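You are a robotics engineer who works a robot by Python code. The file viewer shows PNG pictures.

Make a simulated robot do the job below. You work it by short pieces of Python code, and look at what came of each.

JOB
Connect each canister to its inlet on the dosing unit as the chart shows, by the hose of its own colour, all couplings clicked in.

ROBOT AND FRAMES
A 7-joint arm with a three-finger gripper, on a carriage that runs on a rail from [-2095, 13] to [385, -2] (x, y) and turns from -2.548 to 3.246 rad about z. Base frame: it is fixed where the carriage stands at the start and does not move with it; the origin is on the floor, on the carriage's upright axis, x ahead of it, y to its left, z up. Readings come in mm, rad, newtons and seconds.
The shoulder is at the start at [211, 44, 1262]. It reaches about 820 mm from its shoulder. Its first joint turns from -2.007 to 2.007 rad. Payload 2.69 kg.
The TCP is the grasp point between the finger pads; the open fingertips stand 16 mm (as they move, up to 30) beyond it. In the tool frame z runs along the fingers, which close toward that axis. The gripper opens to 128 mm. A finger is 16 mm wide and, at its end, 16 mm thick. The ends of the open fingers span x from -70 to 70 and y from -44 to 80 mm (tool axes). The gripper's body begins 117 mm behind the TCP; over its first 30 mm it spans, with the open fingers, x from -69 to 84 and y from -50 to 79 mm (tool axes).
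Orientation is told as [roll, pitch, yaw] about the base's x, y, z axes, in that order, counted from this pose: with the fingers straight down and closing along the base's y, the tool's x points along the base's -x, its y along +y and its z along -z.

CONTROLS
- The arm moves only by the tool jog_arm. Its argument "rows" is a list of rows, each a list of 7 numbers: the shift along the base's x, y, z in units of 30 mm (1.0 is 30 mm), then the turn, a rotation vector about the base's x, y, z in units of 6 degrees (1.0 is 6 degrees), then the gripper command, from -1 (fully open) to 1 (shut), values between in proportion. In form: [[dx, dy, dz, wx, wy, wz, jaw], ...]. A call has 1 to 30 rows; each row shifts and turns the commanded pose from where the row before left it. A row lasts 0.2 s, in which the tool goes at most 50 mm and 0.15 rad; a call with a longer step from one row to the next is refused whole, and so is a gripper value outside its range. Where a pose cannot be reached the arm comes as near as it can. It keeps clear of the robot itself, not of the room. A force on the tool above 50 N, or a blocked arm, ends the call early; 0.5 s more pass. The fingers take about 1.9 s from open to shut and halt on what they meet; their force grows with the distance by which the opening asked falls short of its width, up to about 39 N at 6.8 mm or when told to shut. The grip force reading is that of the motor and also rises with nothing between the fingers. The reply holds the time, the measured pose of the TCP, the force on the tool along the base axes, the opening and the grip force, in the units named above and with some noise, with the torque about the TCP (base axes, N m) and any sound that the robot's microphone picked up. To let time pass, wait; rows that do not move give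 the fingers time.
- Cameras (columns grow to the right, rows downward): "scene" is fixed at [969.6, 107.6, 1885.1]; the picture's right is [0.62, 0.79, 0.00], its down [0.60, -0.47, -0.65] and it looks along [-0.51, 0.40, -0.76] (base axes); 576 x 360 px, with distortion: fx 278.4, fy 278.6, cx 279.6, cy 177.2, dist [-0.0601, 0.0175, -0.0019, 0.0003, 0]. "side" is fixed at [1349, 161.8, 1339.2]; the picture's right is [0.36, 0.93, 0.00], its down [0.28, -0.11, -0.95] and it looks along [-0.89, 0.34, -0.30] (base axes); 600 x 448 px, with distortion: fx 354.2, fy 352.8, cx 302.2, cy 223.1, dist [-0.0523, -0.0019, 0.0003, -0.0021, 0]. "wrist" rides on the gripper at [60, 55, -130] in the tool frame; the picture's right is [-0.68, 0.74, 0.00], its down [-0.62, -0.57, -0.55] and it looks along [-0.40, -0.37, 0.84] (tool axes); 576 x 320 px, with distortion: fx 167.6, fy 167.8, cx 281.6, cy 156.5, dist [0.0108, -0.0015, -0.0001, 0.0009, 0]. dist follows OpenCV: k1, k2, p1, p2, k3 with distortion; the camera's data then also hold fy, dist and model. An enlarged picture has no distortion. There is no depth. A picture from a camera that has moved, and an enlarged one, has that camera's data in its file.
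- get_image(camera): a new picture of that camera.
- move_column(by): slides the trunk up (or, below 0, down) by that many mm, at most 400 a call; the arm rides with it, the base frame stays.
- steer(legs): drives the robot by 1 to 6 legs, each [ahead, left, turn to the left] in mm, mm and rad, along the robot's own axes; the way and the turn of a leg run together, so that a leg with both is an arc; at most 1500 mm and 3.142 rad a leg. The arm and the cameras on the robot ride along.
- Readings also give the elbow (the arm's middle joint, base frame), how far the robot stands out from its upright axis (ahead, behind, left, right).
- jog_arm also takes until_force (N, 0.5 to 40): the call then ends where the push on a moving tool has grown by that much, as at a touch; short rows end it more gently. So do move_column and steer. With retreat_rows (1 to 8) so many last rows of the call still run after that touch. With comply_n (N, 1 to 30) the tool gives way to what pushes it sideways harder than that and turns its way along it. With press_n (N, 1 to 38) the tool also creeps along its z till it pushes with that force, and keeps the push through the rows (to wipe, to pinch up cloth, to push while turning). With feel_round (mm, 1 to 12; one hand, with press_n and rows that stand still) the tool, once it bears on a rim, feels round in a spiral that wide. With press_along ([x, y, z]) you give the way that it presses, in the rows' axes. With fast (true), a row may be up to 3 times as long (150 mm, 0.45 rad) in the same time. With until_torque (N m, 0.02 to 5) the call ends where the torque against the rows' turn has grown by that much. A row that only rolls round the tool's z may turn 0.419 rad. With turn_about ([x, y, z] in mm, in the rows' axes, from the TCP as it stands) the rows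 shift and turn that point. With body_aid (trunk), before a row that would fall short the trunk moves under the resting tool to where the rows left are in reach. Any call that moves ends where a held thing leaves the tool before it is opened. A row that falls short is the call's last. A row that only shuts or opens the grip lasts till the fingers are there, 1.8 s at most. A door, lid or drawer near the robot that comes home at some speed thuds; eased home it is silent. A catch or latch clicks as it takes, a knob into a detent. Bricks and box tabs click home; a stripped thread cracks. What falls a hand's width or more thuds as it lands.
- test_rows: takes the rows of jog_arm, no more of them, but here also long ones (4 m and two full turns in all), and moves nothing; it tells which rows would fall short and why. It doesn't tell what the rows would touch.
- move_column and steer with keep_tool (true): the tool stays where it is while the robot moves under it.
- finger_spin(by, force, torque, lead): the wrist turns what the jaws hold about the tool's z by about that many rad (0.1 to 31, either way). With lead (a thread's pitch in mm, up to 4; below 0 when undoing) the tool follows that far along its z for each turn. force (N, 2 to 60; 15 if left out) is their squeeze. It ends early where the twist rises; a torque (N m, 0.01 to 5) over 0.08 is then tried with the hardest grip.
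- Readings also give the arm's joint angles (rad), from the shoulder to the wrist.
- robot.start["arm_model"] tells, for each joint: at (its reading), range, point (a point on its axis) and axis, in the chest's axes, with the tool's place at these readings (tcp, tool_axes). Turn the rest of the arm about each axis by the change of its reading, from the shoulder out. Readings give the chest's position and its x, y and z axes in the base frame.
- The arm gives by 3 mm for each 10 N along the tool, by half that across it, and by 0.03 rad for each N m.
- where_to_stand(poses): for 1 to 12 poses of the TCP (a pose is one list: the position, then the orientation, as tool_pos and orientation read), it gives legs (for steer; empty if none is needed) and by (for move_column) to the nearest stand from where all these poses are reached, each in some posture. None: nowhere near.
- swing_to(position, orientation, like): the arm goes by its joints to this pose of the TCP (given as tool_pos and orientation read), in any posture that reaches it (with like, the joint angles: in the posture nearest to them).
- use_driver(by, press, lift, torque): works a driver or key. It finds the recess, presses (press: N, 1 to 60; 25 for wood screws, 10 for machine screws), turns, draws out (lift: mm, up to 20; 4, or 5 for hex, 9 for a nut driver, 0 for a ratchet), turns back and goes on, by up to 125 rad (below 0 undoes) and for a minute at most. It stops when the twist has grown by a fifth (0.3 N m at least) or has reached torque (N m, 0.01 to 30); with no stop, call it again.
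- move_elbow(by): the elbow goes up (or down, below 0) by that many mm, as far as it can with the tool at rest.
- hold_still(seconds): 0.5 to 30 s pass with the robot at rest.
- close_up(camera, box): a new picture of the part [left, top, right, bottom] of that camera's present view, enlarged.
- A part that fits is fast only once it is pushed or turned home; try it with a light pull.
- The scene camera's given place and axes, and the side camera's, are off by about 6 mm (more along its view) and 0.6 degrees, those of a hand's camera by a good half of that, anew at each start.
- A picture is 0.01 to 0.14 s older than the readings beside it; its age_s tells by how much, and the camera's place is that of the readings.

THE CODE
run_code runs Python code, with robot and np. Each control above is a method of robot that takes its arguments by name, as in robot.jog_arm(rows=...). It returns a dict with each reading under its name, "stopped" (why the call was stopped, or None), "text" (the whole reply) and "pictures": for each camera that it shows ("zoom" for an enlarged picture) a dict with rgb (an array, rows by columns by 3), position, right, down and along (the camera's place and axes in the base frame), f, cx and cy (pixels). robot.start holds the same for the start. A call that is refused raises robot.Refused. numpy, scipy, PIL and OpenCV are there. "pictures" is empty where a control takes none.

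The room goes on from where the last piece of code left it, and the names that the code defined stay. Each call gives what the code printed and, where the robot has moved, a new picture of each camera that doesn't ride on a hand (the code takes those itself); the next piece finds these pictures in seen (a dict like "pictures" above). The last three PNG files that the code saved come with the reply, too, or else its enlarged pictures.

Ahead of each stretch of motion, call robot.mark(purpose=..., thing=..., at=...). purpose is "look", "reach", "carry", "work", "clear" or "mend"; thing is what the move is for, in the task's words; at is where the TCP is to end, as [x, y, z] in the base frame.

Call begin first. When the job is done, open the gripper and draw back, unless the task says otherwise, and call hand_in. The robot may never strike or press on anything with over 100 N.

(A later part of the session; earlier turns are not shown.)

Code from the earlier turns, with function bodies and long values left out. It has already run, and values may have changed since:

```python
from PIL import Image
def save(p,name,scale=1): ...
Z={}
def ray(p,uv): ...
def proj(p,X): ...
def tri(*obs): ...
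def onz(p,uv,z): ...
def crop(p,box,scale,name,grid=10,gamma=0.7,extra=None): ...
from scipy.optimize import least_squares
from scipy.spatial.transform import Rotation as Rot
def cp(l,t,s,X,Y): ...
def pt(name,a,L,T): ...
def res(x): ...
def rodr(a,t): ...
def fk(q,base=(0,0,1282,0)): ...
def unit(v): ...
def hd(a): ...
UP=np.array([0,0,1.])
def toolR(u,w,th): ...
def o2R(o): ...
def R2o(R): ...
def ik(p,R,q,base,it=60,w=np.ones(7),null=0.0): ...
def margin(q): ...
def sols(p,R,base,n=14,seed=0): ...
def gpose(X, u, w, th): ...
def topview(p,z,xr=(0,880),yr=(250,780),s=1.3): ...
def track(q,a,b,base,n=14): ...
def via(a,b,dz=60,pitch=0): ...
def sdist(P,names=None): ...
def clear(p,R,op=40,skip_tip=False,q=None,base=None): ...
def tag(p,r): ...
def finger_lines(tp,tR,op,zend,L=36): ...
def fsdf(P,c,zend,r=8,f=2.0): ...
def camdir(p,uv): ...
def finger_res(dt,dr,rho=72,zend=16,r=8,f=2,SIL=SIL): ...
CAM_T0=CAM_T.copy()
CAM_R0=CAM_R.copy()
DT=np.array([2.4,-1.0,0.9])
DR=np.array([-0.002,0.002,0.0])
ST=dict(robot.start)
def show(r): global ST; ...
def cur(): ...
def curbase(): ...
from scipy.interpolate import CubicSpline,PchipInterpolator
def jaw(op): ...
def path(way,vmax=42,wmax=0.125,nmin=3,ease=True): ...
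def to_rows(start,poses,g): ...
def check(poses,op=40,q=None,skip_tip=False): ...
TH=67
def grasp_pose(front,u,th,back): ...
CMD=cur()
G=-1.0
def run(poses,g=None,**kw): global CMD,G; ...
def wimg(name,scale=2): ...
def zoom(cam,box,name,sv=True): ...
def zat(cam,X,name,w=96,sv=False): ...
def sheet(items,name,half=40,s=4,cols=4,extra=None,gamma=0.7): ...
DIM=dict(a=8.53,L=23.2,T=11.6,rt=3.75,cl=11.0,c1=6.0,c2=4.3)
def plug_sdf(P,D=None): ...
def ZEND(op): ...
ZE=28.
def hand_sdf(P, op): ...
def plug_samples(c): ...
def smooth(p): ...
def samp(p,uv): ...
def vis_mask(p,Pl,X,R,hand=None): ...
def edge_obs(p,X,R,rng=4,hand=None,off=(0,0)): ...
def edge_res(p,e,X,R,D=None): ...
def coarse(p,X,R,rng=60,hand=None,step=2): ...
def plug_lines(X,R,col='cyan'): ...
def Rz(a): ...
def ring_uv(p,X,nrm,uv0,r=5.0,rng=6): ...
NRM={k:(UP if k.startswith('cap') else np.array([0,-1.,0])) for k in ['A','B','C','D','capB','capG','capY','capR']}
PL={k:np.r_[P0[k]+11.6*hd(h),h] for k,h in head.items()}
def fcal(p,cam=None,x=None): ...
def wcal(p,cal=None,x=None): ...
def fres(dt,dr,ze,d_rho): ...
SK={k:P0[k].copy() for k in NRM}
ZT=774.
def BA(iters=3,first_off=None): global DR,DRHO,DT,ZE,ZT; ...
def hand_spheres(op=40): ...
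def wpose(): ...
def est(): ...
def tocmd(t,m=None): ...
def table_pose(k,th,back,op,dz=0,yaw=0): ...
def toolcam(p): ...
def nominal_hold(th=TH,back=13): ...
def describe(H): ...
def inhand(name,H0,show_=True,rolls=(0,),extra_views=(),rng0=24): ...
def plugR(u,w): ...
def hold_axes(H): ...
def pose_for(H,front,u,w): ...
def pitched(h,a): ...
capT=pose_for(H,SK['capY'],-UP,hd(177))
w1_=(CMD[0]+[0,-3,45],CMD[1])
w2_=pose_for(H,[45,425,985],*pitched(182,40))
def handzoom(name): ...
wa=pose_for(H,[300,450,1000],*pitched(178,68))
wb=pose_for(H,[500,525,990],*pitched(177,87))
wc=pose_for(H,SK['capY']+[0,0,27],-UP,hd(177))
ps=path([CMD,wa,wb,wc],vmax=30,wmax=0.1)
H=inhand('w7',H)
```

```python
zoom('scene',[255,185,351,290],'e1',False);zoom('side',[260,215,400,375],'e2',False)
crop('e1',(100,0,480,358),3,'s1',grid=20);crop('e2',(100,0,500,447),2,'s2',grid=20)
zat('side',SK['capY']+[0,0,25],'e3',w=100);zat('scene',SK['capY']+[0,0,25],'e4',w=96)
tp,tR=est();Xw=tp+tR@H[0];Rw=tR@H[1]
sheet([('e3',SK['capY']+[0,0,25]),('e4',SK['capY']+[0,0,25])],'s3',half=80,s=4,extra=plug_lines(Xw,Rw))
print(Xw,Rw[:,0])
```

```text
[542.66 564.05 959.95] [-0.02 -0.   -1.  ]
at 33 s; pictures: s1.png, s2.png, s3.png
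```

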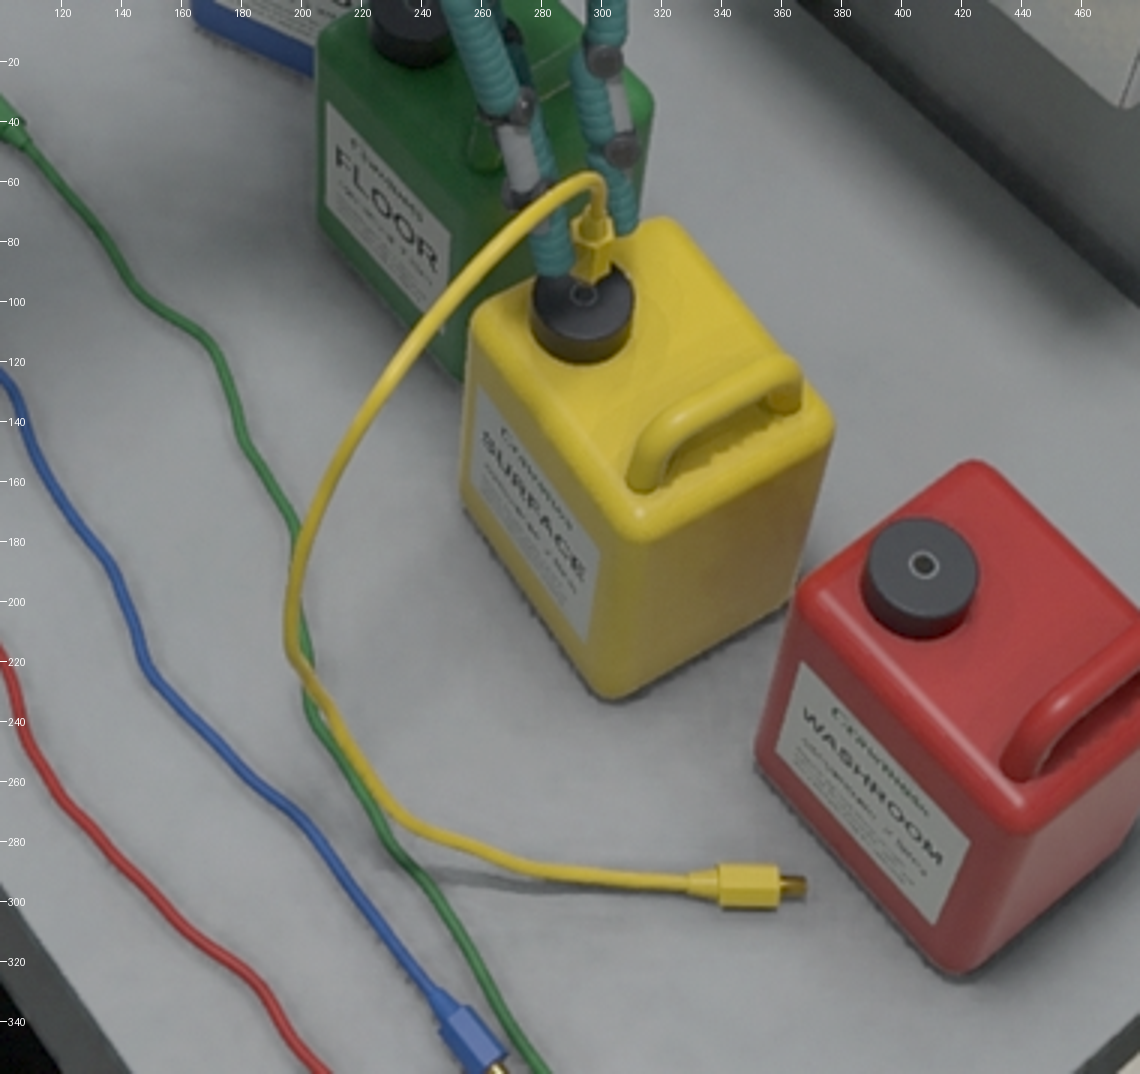

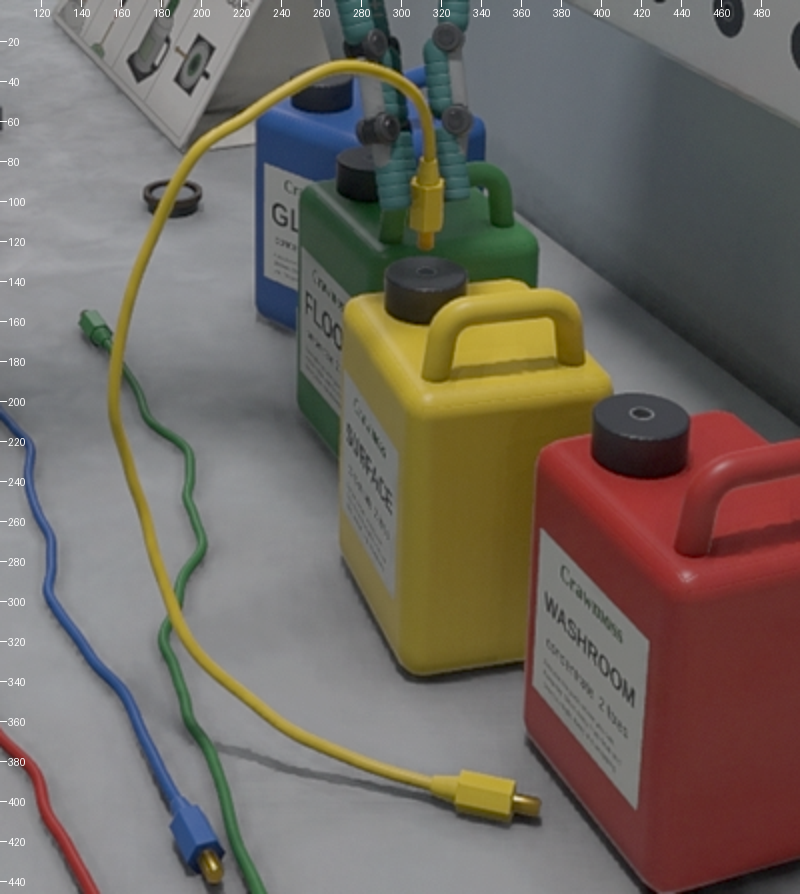

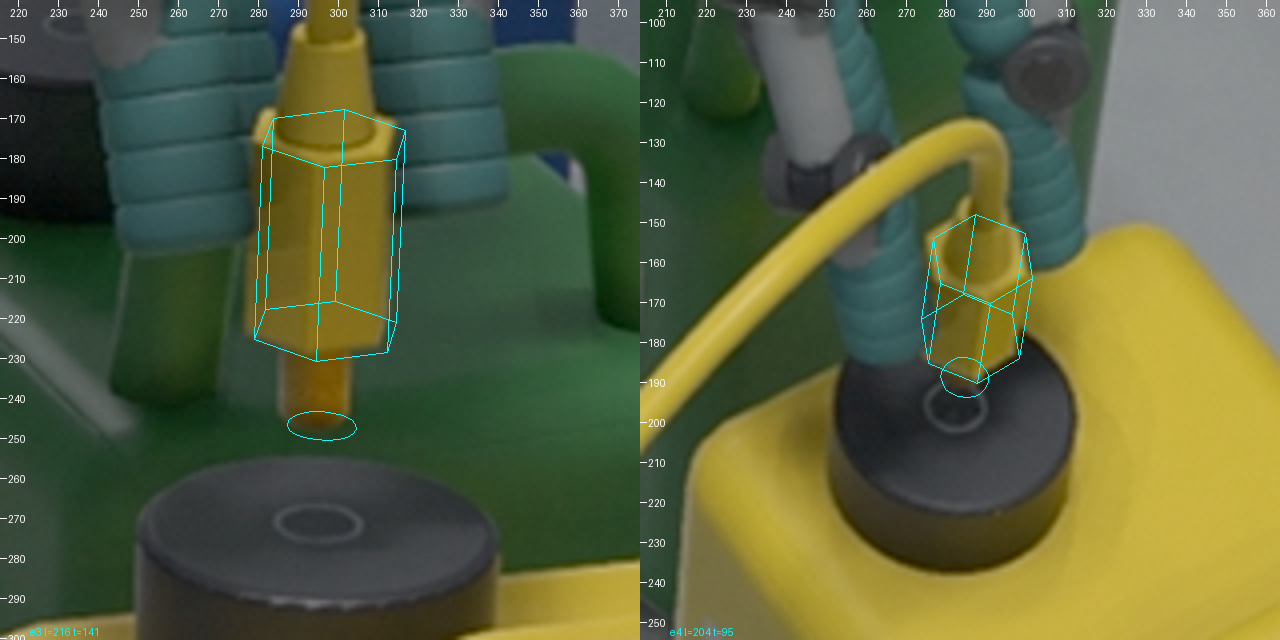

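```python
def ring_any(p,X,nrm,rng):
    return ring_uv(p,X,nrm,proj(p,X),r=4.9,rng=rng)
cnt=[10]
def align(k,H,fixed=('side','scene'),ring=True,pic=True,refit=True):
    """joint fit of tool pose, hold and socket"""
    cnt[0]+=1;n='m%d'%cnt[0];zoom('wrist',[222,97,330,157] if ring else [222,105,330,165],n,False);pw=Z[n];pt_=toolcam(pw);op=ST['gripper_width']
    if refit: H=inhand(n,H,False)
    a=cur();tp=(pw['tp']+a[0])/2;tR=pw['tR'];tp0,tR0=tp.copy(),tR.copy();S=SK[k].copy();X,R=H
    V=[zat(c,tp+tR@X,n+c,w=100 if c=='side' else 96) for c in fixed]
    ro=[]
    if ring:
        wv=dict(pw);wv.pop('sm',None);u,rr,sc=ring_any(wv,S,NRM[k],14)
        print('wrist ring',u,proj(wv,S),round(rr,1),round(sc,2))
        if sc>0.25: ro.append(('w',u))
    for it,rng in enumerate((5,3,2.5,2)):
        ew=edge_obs(pt_,X,R,2.5);Pw=ew['f'](DIM)[0][ew['m']]
        ev=[edge_obs(v,tp+tR@X,tR@R,rng,hand=(tp,tR,op),off=coarse(v,tp+tR@X,tR@R,5,(tp,tR,op),1) if it==0 else (0,0)) for v in V];Pv=[e['f'](DIM)[0][e['m']] for e in ev]
        def unp(x): return tp+x[:3],Rot.from_rotvec(x[3:6]/100).as_matrix()@tR,X+x[6:9],Rot.from_rotvec(x[9:12]/20).as_matrix()@R,S+x[12:15]
        def fn(x):
            p_,R_,X2,R2,S2=unp(x);u=R2[:,0];c=X2+u*(ZE-5-X2[2])/u[2]
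            o=[((proj(pt_,Pw@R2.T+X2)-ew['uv'])*ew['n']).sum(1)*ew['w']]
            for v,e,P in zip(V,ev,Pv): o.append(((proj(v,(P@R2.T+X2)@R_.T+p_)-e['uv'])*e['n']).sum(1)*e['w']/0.9)
            for _,uv in ro: o.append(np.tile(proj(pt_,(S2-p_)@R_)-uv,6)/1.0)
            o+=[[c[0]/0.15],(p_-tp0)/1.0,Rot.from_matrix(R_@tR0.T).as_rotvec()/0.002,np.tile(S2-SK[k],4)/0.6,x[9:12]*0.3]
            return np.concatenate(o)
        s=least_squares(fn,np.zeros(15),loss='soft_l1' if it==0 else 'cauchy');tp,tR,X,R,S=unp(s.x)
    H=(X,R);describe(H);Xw=tp+tR@X;Rw=tR@R;tip=Xw+Rw[:,0]*12
    print('tool',tp,'vs read',tp-tp0,'socket shift',S-SK[k],'| tip-socket',tip-S,'front-socket',Xw-S,'axis',(Rw[:,0]*100).round(1),'n',len(Pw),[len(P) for P in Pv])
    if pic:
        a_=unit(np.cross(NRM[k],[1,0,0]));b_=np.cross(NRM[k],a_);circ=np.array([S+4.9*(np.cos(t)*a_+np.sin(t)*b_) for t in np.linspace(0,2*np.pi,25)])
        ims=[crop(pt_,(190,30,420,320),2,None,grid=0,extra=plug_lines(X,R)+[((circ-tp)@tR,'red')])]
        for v in V:
            uv=proj(v,Xw).astype(int);ims.append(crop(v,(uv[0]-55,uv[1]-72,uv[0]+55,uv[1]+73),4,None,grid=0,extra=plug_lines(Xw,Rw)+[(circ,'red')]))
        Sx=Image.new('RGB',(sum(i.width for i in ims),580));x=0
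        for i in ims: Sx.paste(i,(x,0));x+=i.width
        Sx.save('al.png')
    return dict(H=H,m=(tp,tR),S=S,X=Xw,R=Rw)
A_=align('capY',H)
def curve3d(n1,pts1,n2,pts2):
    """points along the hose in view n1, polyline in n2; order kept"""
    P2=np.array(pts2,float);t=np.r_[0,np.cumsum(np.linalg.norm(np.diff(P2,axis=0),axis=1))];f=CubicSpline(t,P2);tt=np.linspace(0,t[-1],400);C=f(tt)
    R2=[ray(Z[n2],c) for c in C];o2=R2[0][0];D2=np.array([r[1] for r in R2]);cost=[]
    for uv in pts1:
        o,d=ray(Z[n1],uv);nn=np.cross(d,D2);cost.append(np.abs(nn@(o2-o))/np.linalg.norm(nn,axis=1))
    cost=np.array(cost);t1=np.r_[0,np.cumsum(np.linalg.norm(np.diff(np.array(pts1,float),axis=0),axis=1))];cost=cost+8*np.abs(t1[:,None]/t1[-1]-tt[None]/tt[-1])
    return np.array([tri((n1,uv),(n2,C[c.argmin()]))[0] for uv,c in zip(pts1,cost)])
p1=[cp(100,0,2,*v) for v in [(430,158),(420,100),(360,67),(280,95),(195,150),(148,250),(120,340),(114,405),(140,510),(175,615),(215,675),(290,733),(360,765),(432,787)]]
p2=[cp(100,0,3,*v) for v in [(598,210),(590,178),(540,210),(470,278),(400,365),(340,460),(305,545),(292,640),(325,705),(365,780),(400,820),(470,845),(540,872),(620,880),(690,885)]]
C=curve3d('e2',p1,'e1',p2);print(C,np.linalg.norm(np.diff(C,axis=0),axis=1).sum())
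```

```text
inliers 48 of 61 sd [0.16 0.15 0.47 0.31 0.3  0.53]
hold: front [ 0.14 -4.89 39.3 ] tilt 65.1 skew 0.3 roll 0.5 ahead of fingers 13.5 axis at fingers [  0.07 -10.57]
wrist ring [347.08 137.97] [348.48 135.97] 4.7 1.74
hold: front [ 0.14 -4.9  39.34] tilt 65.0 skew 0.4 roll 0.4 ahead of fingers 13.5 axis at fingers [  0.05 -10.62]
tool [521.31 564.35 994.5 ] vs read [ 0.06 -1.47 -0.21] socket shift [ 0.06 -0.25 -0.03] | tip-socket [ 1.47 -1.7  13.96] front-socket [ 1.74 -1.69 25.96] axis [  -2.2   -0.1 -100. ] n 57 [84, 59]
[[ 542.38  564.08  997.39]
 [ 547.65  554.72 1030.51]
 [ 557.52  518.17 1054.67]
 [ 563.39  475.06 1047.76]
 [ 572.78  430.03 1029.91]
 [ 572.47  407.1   984.21]
 [ 575.83  391.95  943.21]
 [ 593.64  383.27  920.57]
 [ 618.2   387.38  879.78]
 [ 622.64  401.29  824.81]
 [ 632.09  417.21  795.12]
 [ 658.35  443.72  775.04]
 [ 680.69  468.71  767.09]
 [ 701.06  494.91  763.04]] 548.0841465401032
at 36 s; pictures: al.png
```

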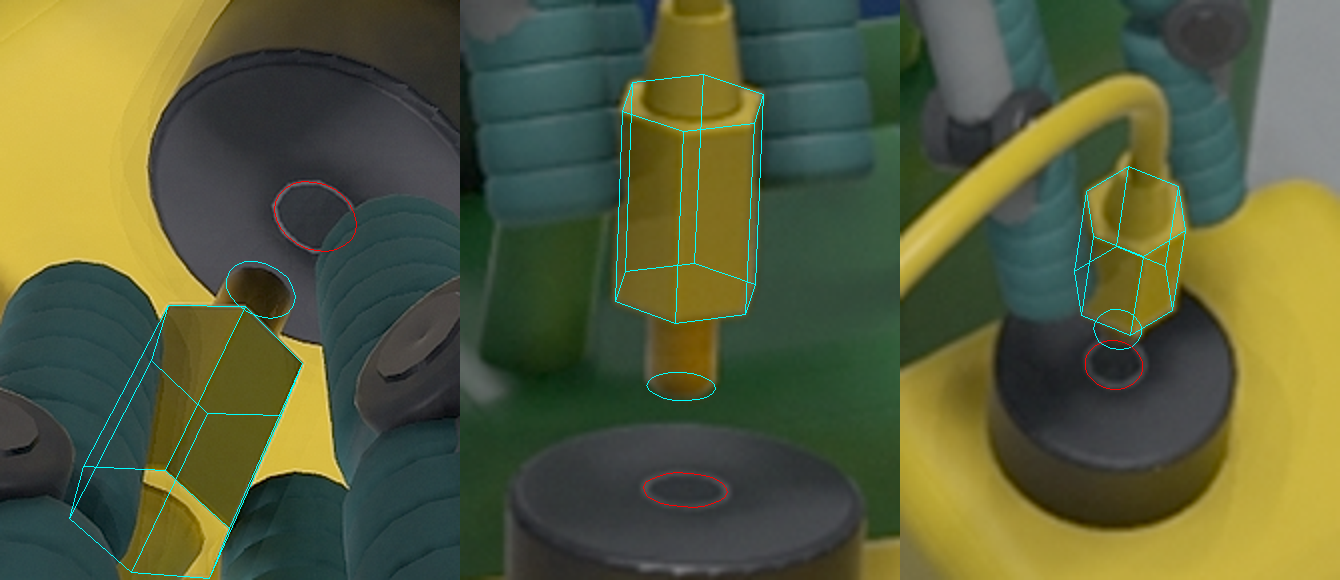

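```python
def socket_pose(A,k,gap,w=None):
    """commanded pose with the plug's front face 'gap' mm short of the socket's face"""
    n=NRM[k];w=(A['m'][1]@hold_axes(A['H']))[:,2] if w is None else w
    return tocmd(pose_for(A['H'],A['S']+n*gap,-n,w),A['m'])
t=socket_pose(A_,'capY',14.2)
r=run(path([CMD,t],vmax=6,nmin=3))
A_=align('capY',A_['H'])
```

```text
t 39.2 stop None pos [516.8, 568.2, 982.6] ori [-0.436, 0.0, 1.52] F [0.4, 0.7, -0.1] T [0.01, 0.02, 0.01] w 20.0 gf 32.8
   q [-1.428, -0.054, 0.805, 1.541, -0.855, 1.012, 0.089] chest [278.2, -1.7, 1201.2] ["joints allow a turn about the tool's z of: [2.967, -2.967]"]
   off cmd [ 0.19  0.15 -0.9 ] [-4.7   2.86  1.5 ]
inliers 43 of 61 sd [0.14 0.14 0.41 0.31 0.34 0.67]
hold: front [ 0.18 -4.88 39.19] tilt 65.1 skew 0.6 roll 0.2 ahead of fingers 13.3 axis at fingers [  0.04 -10.49]
wrist ring [313.1  179.72] [327.1  172.52] 4.9 -0.01
hold: front [ 0.19 -4.88 39.16] tilt 65.3 skew 0.6 roll 0.2 ahead of fingers 13.3 axis at fingers [  0.06 -10.45]
tool [518.9  565.67 982.6 ] vs read [ 0.81 -1.18  0.47] socket shift [0. 0. 0.] | tip-socket [-0.02 -1.11  2.61] front-socket [-0.04 -0.98 14.61] axis [   0.2   -1.1 -100. ] n 56 [85, 61]
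at 40 s; pictures: scene, side, al.png
```

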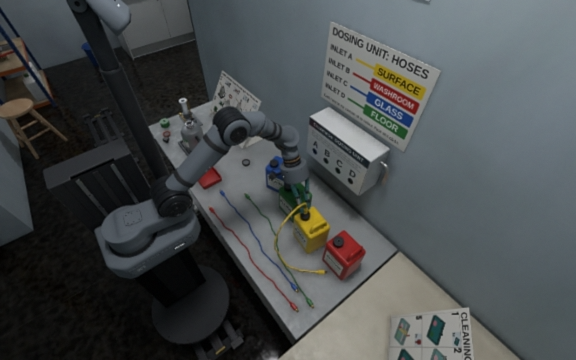

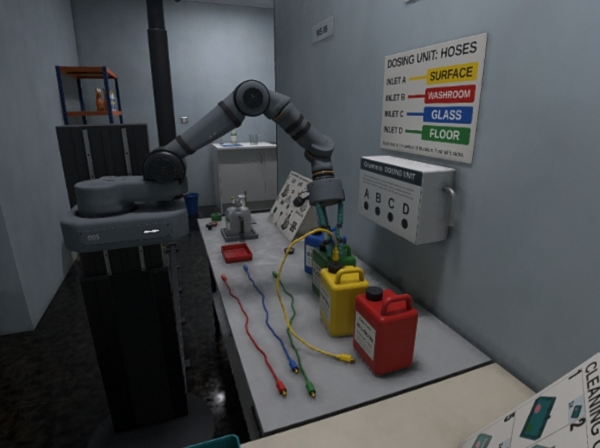

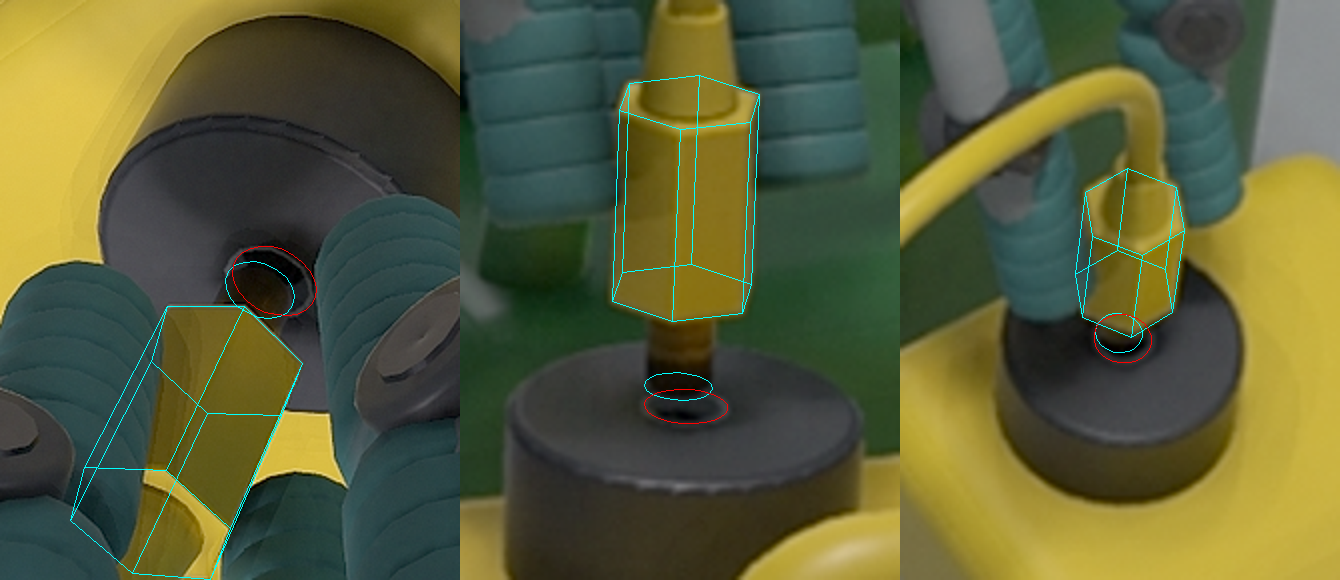

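```python
A_['S']=A_['S']+[0,-0.15,0]
robot.mark(purpose='work',thing='push the yellow coupling into the yellow canister',at=list(pose_for(A_['H'],A_['S'],-UP,hd(177))[0]))
ps=[socket_pose(A_,'capY',g) for g in [13.8,12.8]+list(np.arange(11.5,-1,-1.5))]
r=run(ps,until_force=6)
A_=align('capY',A_['H'],ring=False)
```

```text
t 42.5 stop stopped in row 11: the force on the tool changed by as much as was asked; the commanded pose now lies on the row's line, as far along as the tool got pos [516.8, 569.0, 974.1] ori [-0.433, -0.013, 1.519] F [0.6, 0.1, 0.1] T [0.0, -0.03, -0.02] w 20.0 gf 32.4
   q [-1.422, -0.058, 0.815, 1.566, -0.86, 0.963, 0.136] chest [278.2, -1.8, 1201.2] ["joints allow a turn about the tool's z of: [2.967, -3.142]", "stopped in row 11: the force on the tool changed by as much as was asked; the commanded pose now lies on the row's line, as far along as the tool got"]
   off cmd [0.08 0.48 5.65] [-2.32  3.12  0.55]
inliers 47 of 63 sd [0.16 0.17 0.43 0.46 0.36 0.54]
hold: front [ 0.13 -5.08 39.46] tilt 66.2 skew 0.3 roll 0.3 ahead of fingers 13.5 axis at fingers [  0.06 -10.55]
hold: front [ 0.1  -5.06 39.57] tilt 65.9 skew 0.4 roll 0.3 ahead of fingers 13.7 axis at fingers [  0.02 -10.65]
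tool [518.52 565.87 973.36] vs read [ 0.8  -2.1   0.02] socket shift [0. 0. 0.] | tip-socket [ 0.03 -0.02 -6.98] front-socket [-0.11 -0.12  5.02] axis [   1.2    0.8 -100. ] n 58 [75, 61]
at 43 s; pictures: scene, side, al.png
```

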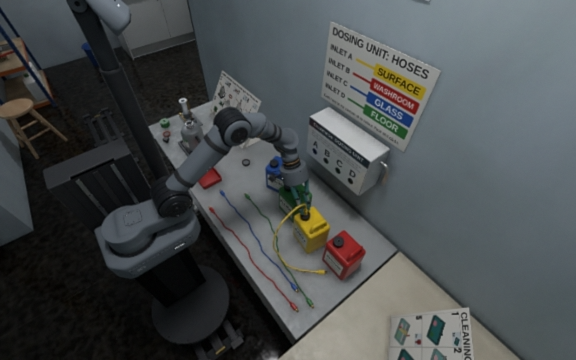

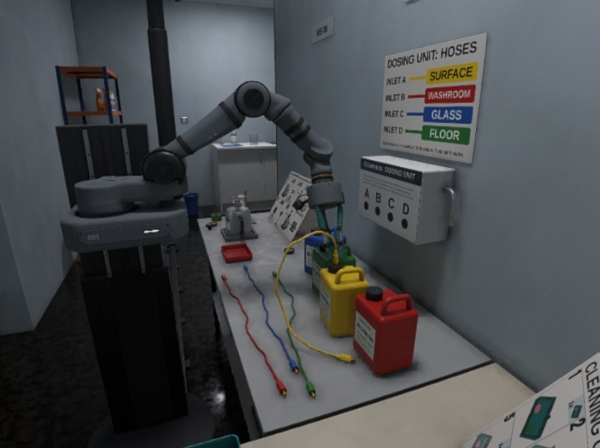

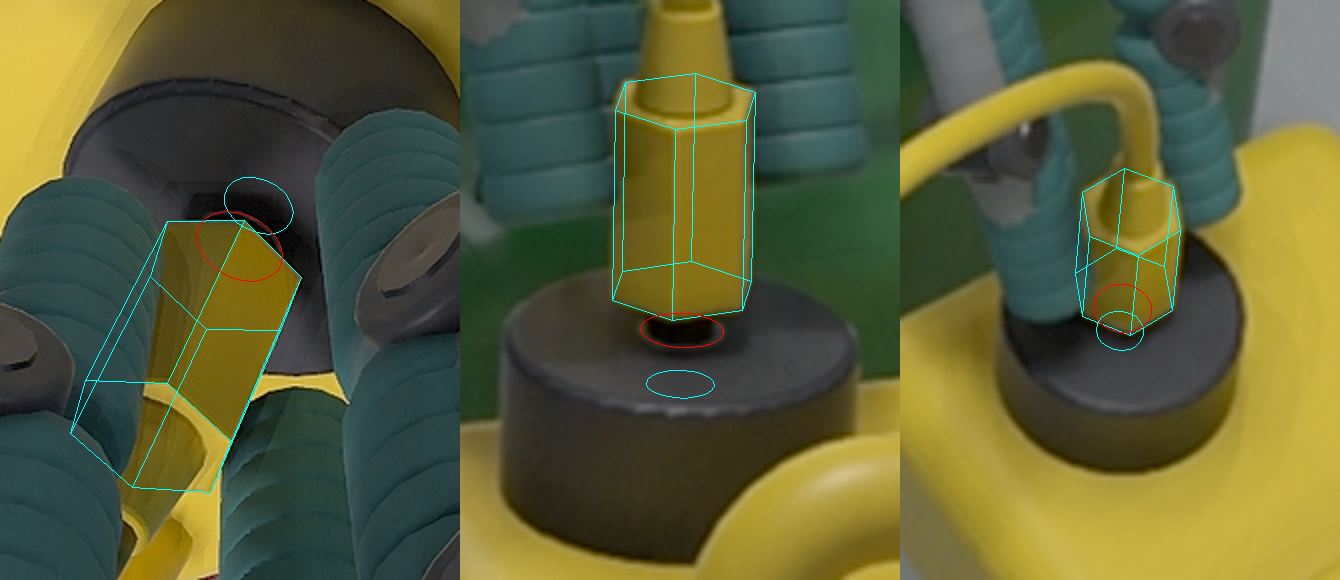

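```python
c=CMD
ps=[(c[0]-UP*d,c[1]) for d in np.arange(1.5,13.6,1.5)]
r=run(ps,until_force=24)
print(r['text'])
A_=align('capY',A_['H'],ring=False)
```

```text
t 47.1 stop None pos [517.0, 569.2, 968.9] ori [-0.447, -0.017, 1.52] F [2.3, -1.7, 17.0] T [-0.12, -0.39, -0.03] w 20.0 gf 32.2
   q [-1.428, -0.061, 0.838, 1.562, -0.885, 0.955, 0.173] chest [276.9, -2.9, 1201.6] ["joints allow a turn about the tool's z of: [2.967, -3.142]", 'heard: snap']
   off cmd [0.2 0.2 8.3] [  3.28 -14.19   0.79]
time_s: 47.1
tool_pos: [517.0, 569.2, 968.9]
orientation: [-0.447, -0.017, 1.52]
force: [2.3, -1.7, 17.0]
torque: [-0.12, -0.39, -0.03]
gripper_width: 20.0
finger_force: 32.2
joint angles: [-1.428, -0.061, 0.838, 1.562, -0.885, 0.955, 0.173]
elbow: [381.8, 389.4, 1366.7]
joints allow a turn about the tool's z of: [2.967, -3.142]
trunk travel left (down, up): [-818.0, 172.0]
robot x, y, heading: [278.5, -0.6, 0.0]
stands out: [317.0, 2584.0, 642.0, 218.0]
chest position: [276.9, -2.9, 1201.6]
chest axes: [[1.0, -0.0016, 0.0005], [0.0016, 1.0, 0.0019], [-0.0005, -0.0019, 1.0]]
heard: snap
inliers 47 of 59 sd [0.15 0.16 0.41 0.42 0.34 0.52]
hold: front [ 0.15 -5.11 39.53] tilt 65.9 skew 0.4 roll 0.4 ahead of fingers 13.6 axis at fingers [  0.05 -10.67]
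hold: front [ 0.15 -5.06 39.54] tilt 65.7 skew 0.5 roll 0.3 ahead of fingers 13.7 axis at fingers [  0.04 -10.69]
tool [518.19 565.83 968.52] vs read [ 0.29 -1.57  0.35] socket shift [0. 0. 0.] | tip-socket [  0.33  -0.13 -11.47] front-socket [ 0.05 -0.21  0.53] axis [   2.3    0.7 -100. ] n 56 [69, 59]
at 48 s; pictures: scene, side, al.png
```

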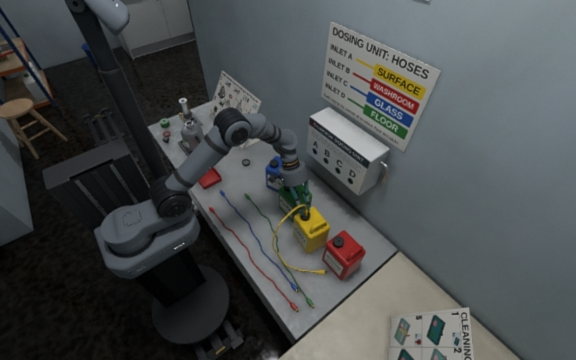

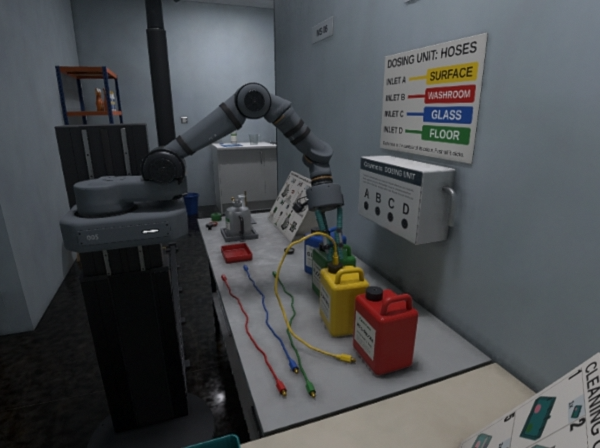

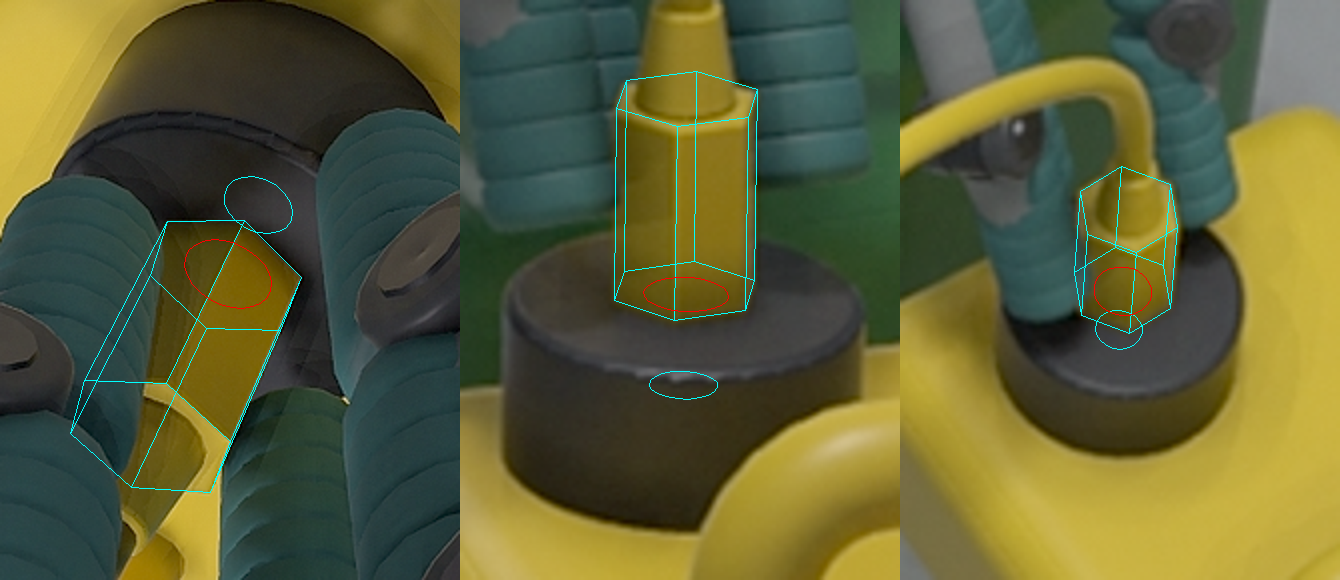

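```python
c=CMD
r=run([(c[0]+UP*d,c[1]) for d in (4,8,10,11.2)])
A_=align('capY',A_['H'],ring=False,pic=False)
zoom('scene',[255,185,351,290],'e1',False);zoom('side',[260,215,400,375],'e2',False)
crop('e1',(100,0,480,358),3,'s1',grid=20);crop('e2',(100,0,500,447),2,'s2',grid=20)
```

```text
t 50.6 stop None pos [517.0, 566.9, 968.8] ori [-0.43, -0.013, 1.519] F [1.4, -0.5, -5.8] T [0.02, 0.06, 0.0] w 20.0 gf 32.2
   q [-1.419, -0.061, 0.826, 1.564, -0.86, 0.955, 0.145] chest [277.4, -2.2, 1201.8] ["joints allow a turn about the tool's z of: [2.967, -3.142]"]
   off cmd [ 0.2 -2.1 -3. ] [0.16 3.   0.04]
inliers 47 of 60 sd [0.15 0.16 0.39 0.42 0.34 0.51]
hold: front [ 0.15 -5.04 39.44] tilt 65.6 skew 0.4 roll 0.3 ahead of fingers 13.6 axis at fingers [  0.04 -10.65]
hold: front [ 0.15 -5.02 39.43] tilt 65.5 skew 0.4 roll 0.3 ahead of fingers 13.6 axis at fingers [  0.04 -10.64]
tool [518.98 566.07 968.83] vs read [ 0.58 -0.69  0.7 ] socket shift [0. 0. 0.] | tip-socket [  0.19  -0.04 -11.45] front-socket [ 0.15 -0.09  0.55] axis [   0.3    0.4 -100. ] n 56 [69, 59]
at 52 s; pictures: scene, side, s1.png, s2.png
```

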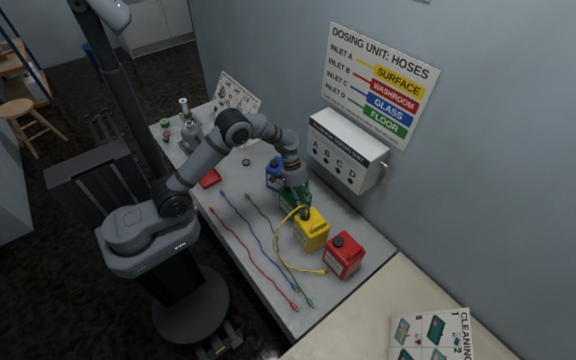

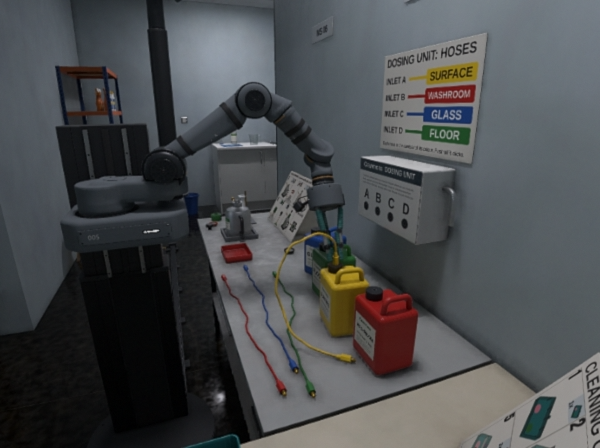

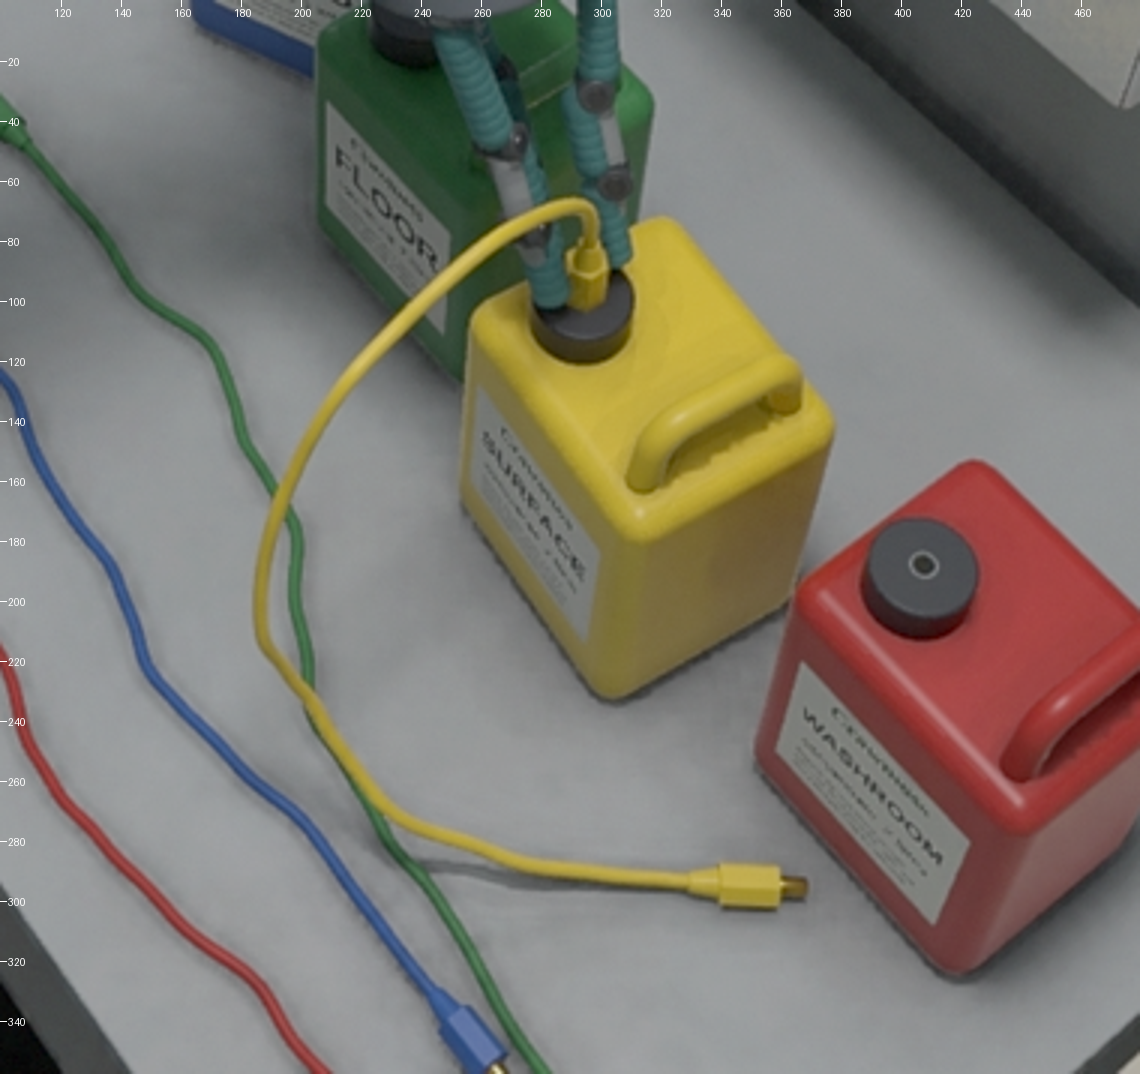

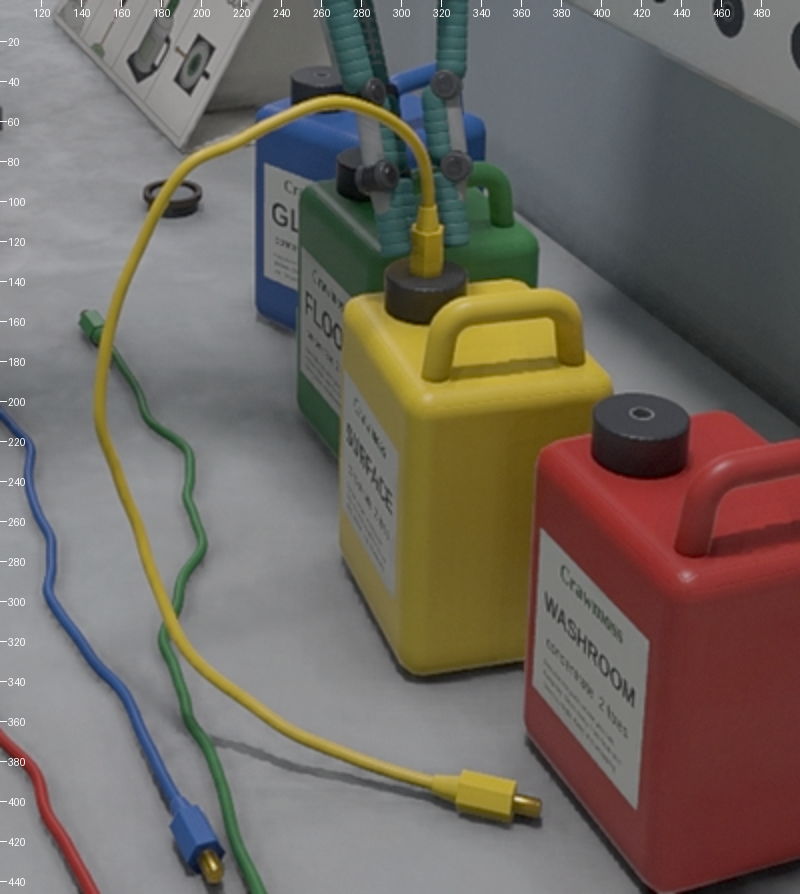

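```python
def locate(k,X0,h0,views=('side','scene'),free=False,pic=True,extra=(),rng0=10):
    """pose of a coupling that lies on the bench, from the fixed cameras"""
    X=np.array(X0,float);R=Rz(h0);V=[zat(c,X-10*hd(h0),'L'+k+c,w=100 if c=='side' else 96) for c in views]+list(extra)
    hand=(*est(),ST['gripper_width'])
    for it,rng in enumerate((6,5,4,3,2.5,2)):
        ev=[edge_obs(v,X,R,rng,hand=hand,off=coarse(v,X,R,rng0,hand,1) if it<2 else (0,0)) for v in V];Pv=[e['f'](DIM)[0][e['m']] for e in ev]
        def fn(x):
            X2=X+x[:3];R2=Rot.from_rotvec(x[3:]/20).as_matrix()@R
            o=[((proj(v,P@R2.T+X2)-e['uv'])*e['n']).sum(1)*e['w'] for v,e,P in zip(V,ev,Pv)]
            k_=0.05 if free else 30
            return np.concatenate(o+[[(X2[2]-ZT)*k_/6,R2[2,0]*k_*10,R2[2,1]*k_*10]])
        s=least_squares(fn,np.zeros(6),loss='soft_l1');X=X+s.x[:3];R=Rot.from_rotvec(s.x[3:]/20).as_matrix()@R
    h=np.degrees(np.arctan2(R[1,0],R[0,0]));print(k,X,'heading %.1f pitch %.1f roll %.1f'%(h,np.degrees(np.arcsin(R[2,0])),np.degrees(np.arcsin(R[2,1]))),'inl',(np.abs(s.fun)<.6).mean().round(2),[len(P) for P in Pv])
    PL[k]=np.r_[X,h]
    if pic: sheet([('L'+k+c,X-10*hd(h)) for c in views],'lo',half=60,s=4,extra=plug_lines(X,R))
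    return X,R
fr=tri(('e2',cp(100,0,2,512,801)),('e1',cp(100,0,3,779,887)))[0];re=tri(('e2',cp(100,0,2,432,787)),('e1',cp(100,0,3,690,885)))[0]
h=np.degrees(np.arctan2(*(fr-re)[1::-1]));print(fr,re,h)
locate('Y1',[fr[0],fr[1],ZT],h,free=True);locate('Y1',PL['Y1'][:3],PL['Y1'][3])
p1=[cp(100,0,2,*v) for v in [(428,205),(415,145),(345,103),(270,120),(190,162),(135,260),(108,345),(100,415),(130,510),(172,622),(215,678),(290,733),(360,765),(432,787)]]
p2=[cp(100,0,3,*v) for v in [(590,245),(580,205),(510,225),(430,295),(350,380),(295,470),(265,560),(262,635),(310,700),(360,780),(400,820),(470,845),(540,872),(620,880),(690,885)]]
C=curve3d('e2',p1,'e1',p2);print(C)
for yaw in (0,15,25,35):
    g=table_pose('Y1',67,16,28,yaw=yaw);Ct=(C-g[0])@g[1]
    print(yaw,hand_sdf(Ct,28).round(),clear(*g,28,True));
    if yaw in(0,25):print(Ct[6:].round())
```

```text
[725.95 522.32 766.72] [702.93 494.87 764.75] 50.01266105370963
Y1 [725.35 523.11 764.96] heading 49.4 pitch 0.3 roll -0.1 inl 0.87 [100, 98]
Y1 [725.41 523.05 765.04] heading 49.6 pitch 0.1 roll -0.0 inl 0.86 [99, 98]
[[ 540.45  564.45  971.46]
 [ 539.25  556.87 1004.01]
 [ 545.06  515.96 1032.84]
 [ 549.65  475.65 1030.85]
 [ 554.03  434.08 1016.86]
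 [ 554.4   406.24  971.89]
 [ 557.84  391.56  932.48]
 [ 570.37  383.11  903.81]
 [ 566.92  397.91  848.67]
 [ 613.62  402.84  815.06]
 [ 630.62  417.79  792.41]
 [ 658.76  443.66  775.38]
 [ 680.81  468.74  767.2 ]
 [ 701.01  494.9   763.  ]]
0 [156. 161. 182. 156. 121.  68.  27.   2. -12. -11.  19.  19.  14.  13.] [(30, 'table', 'body'), (42, 'cY', 'cam'), (51, 'hY', 'cam')]
[[  42.   67. -215.]
 [  27.   41. -202.]
 [  40.   -6. -172.]
 [   7.  -23. -128.]
 [   4.  -36.  -98.]
 [  -1.  -36.  -57.]
 [  -1.  -31.  -23.]
 [   0.  -22.    9.]]
15 [169. 167. 189. 183. 149. 100.  65.  37.  33.  -2.   8.   8.   8.   9.] [(30, 'table', 'body'), (71, 'cY', 'cam'), (79, 'hY', 'cam')]
25 [171. 171. 191. 188. 169. 125.  93.  66.  61.  19.  21.  12.   2.   6.] [(30, 'table', 'body'), (87, 'cY', 'cam'), (96, 'hY', 'cam')]
[[ 120.   81. -182.]
 [ 106.   53. -175.]
 [ 113.    7. -141.]
 [  69.  -17. -112.]
 [  57.  -30.  -86.]
 [  36.  -33.  -50.]
 [  22.  -29.  -19.]
 [   9.  -21.   11.]]
35 [167. 184. 196. 188. 176. 140. 119.  93.  86.  39.  39.  23.   3.   3.] [(30, 'table', 'body'), (103, 'cY', 'cam'), (108, 'table2', 'box')]
at 55 s; pictures: lo.png
```

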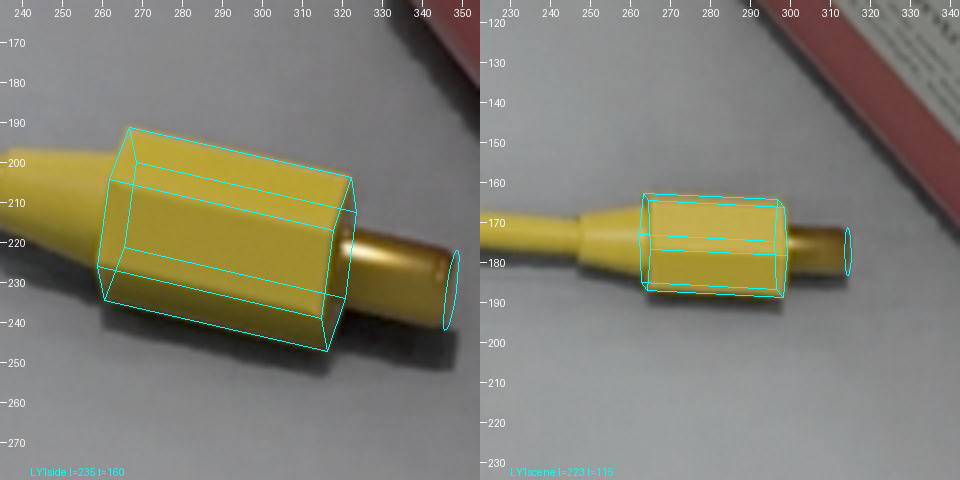

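```python
def check(poses,op=40,q=None,skip_tip=False,hoses=(),verbose=False):
    q=np.array(ST['joint angles']) if q is None else q;b=curbase();worst=(999,);em=0;mm=9;hw=[]
    for p,R in poses:
        q,e=ik(p,R,q,b,it=25);em=max(em,e);mm=min(mm,margin(q).min())
        c=clear(p,R,op,skip_tip,q,b)[0];worst=min(worst,c)
        if len(hoses): hw.append(round(hose_clear(p,R,op,hoses)))
        if verbose: print(p.round(),q,c)
    print('n',len(poses),'clear',worst,'ikerr %.1f margin %.2f'%(em,mm),q,'hose',hw);return q
def dense(C,n=80):
    t=np.r_[0,np.cumsum(np.linalg.norm(np.diff(C,axis=0),axis=1))];return PchipInterpolator(t,C)(np.linspace(0,t[-1],n))
def hose_clear(p,R,op,hoses):
    P=(np.vstack(hoses)-p)@R
    d=np.min([hand_sdf(P,op),np.linalg.norm(P-[64,58,-138],axis=1)-24,np.linalg.norm(P-[-50,0,-160],axis=1)-28,np.linalg.norm(P-[0,0,-280],axis=1)-58,np.linalg.norm(P-[0,0,-220],axis=1)-40],0)
    return d.min()-3
HY=dense(np.delete(C,8,0))
b=curbase()
g=table_pose('Y1',69,15.3,28,yaw=8)
for q in sols(*g,b,n=14)[:6]: print(q,margin(q).min().round(2))
for q in sols(*pose_for(nominal_hold(68,16),SK['A'],hd(90),UP),b,n=14)[:6]: print('A',q,margin(q).min().round(2))
```

```text
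[ 0.29 -1.63  1.75  1.32  0.72 -1.34  1.92] 0.73
[-1.29  0.69  1.75  1.78  0.23 -1.9   2.03] 0.67
[-1.38  0.83  1.75  1.74  2.14  1.84 -2.3 ] 0.57
[ 0.89 -2.15  2.01  0.46 -2.86  0.66 -2.03] 0.0
A [-0.47 -1.37  0.93  1.65  0.61 -0.76  1.53] 0.91
A [-1.05 -0.66  0.78  2.07  0.45 -1.05  1.8 ] 0.5
A [ 0.01 -1.84  1.15  1.11 -2.54  0.43 -2.26] 0.33
A [-1.6   0.15  0.75  2.17  2.69  1.14 -1.85] 0.17
A [-1.91  0.61  0.78  2.09 -0.02 -1.08  1.95] 0.04
A [ 0.3  -2.1   1.62  0.03  2.64 -0.43 -0.8 ] 0.0
at 55 s; pictures: none, as the robot has not moved
```

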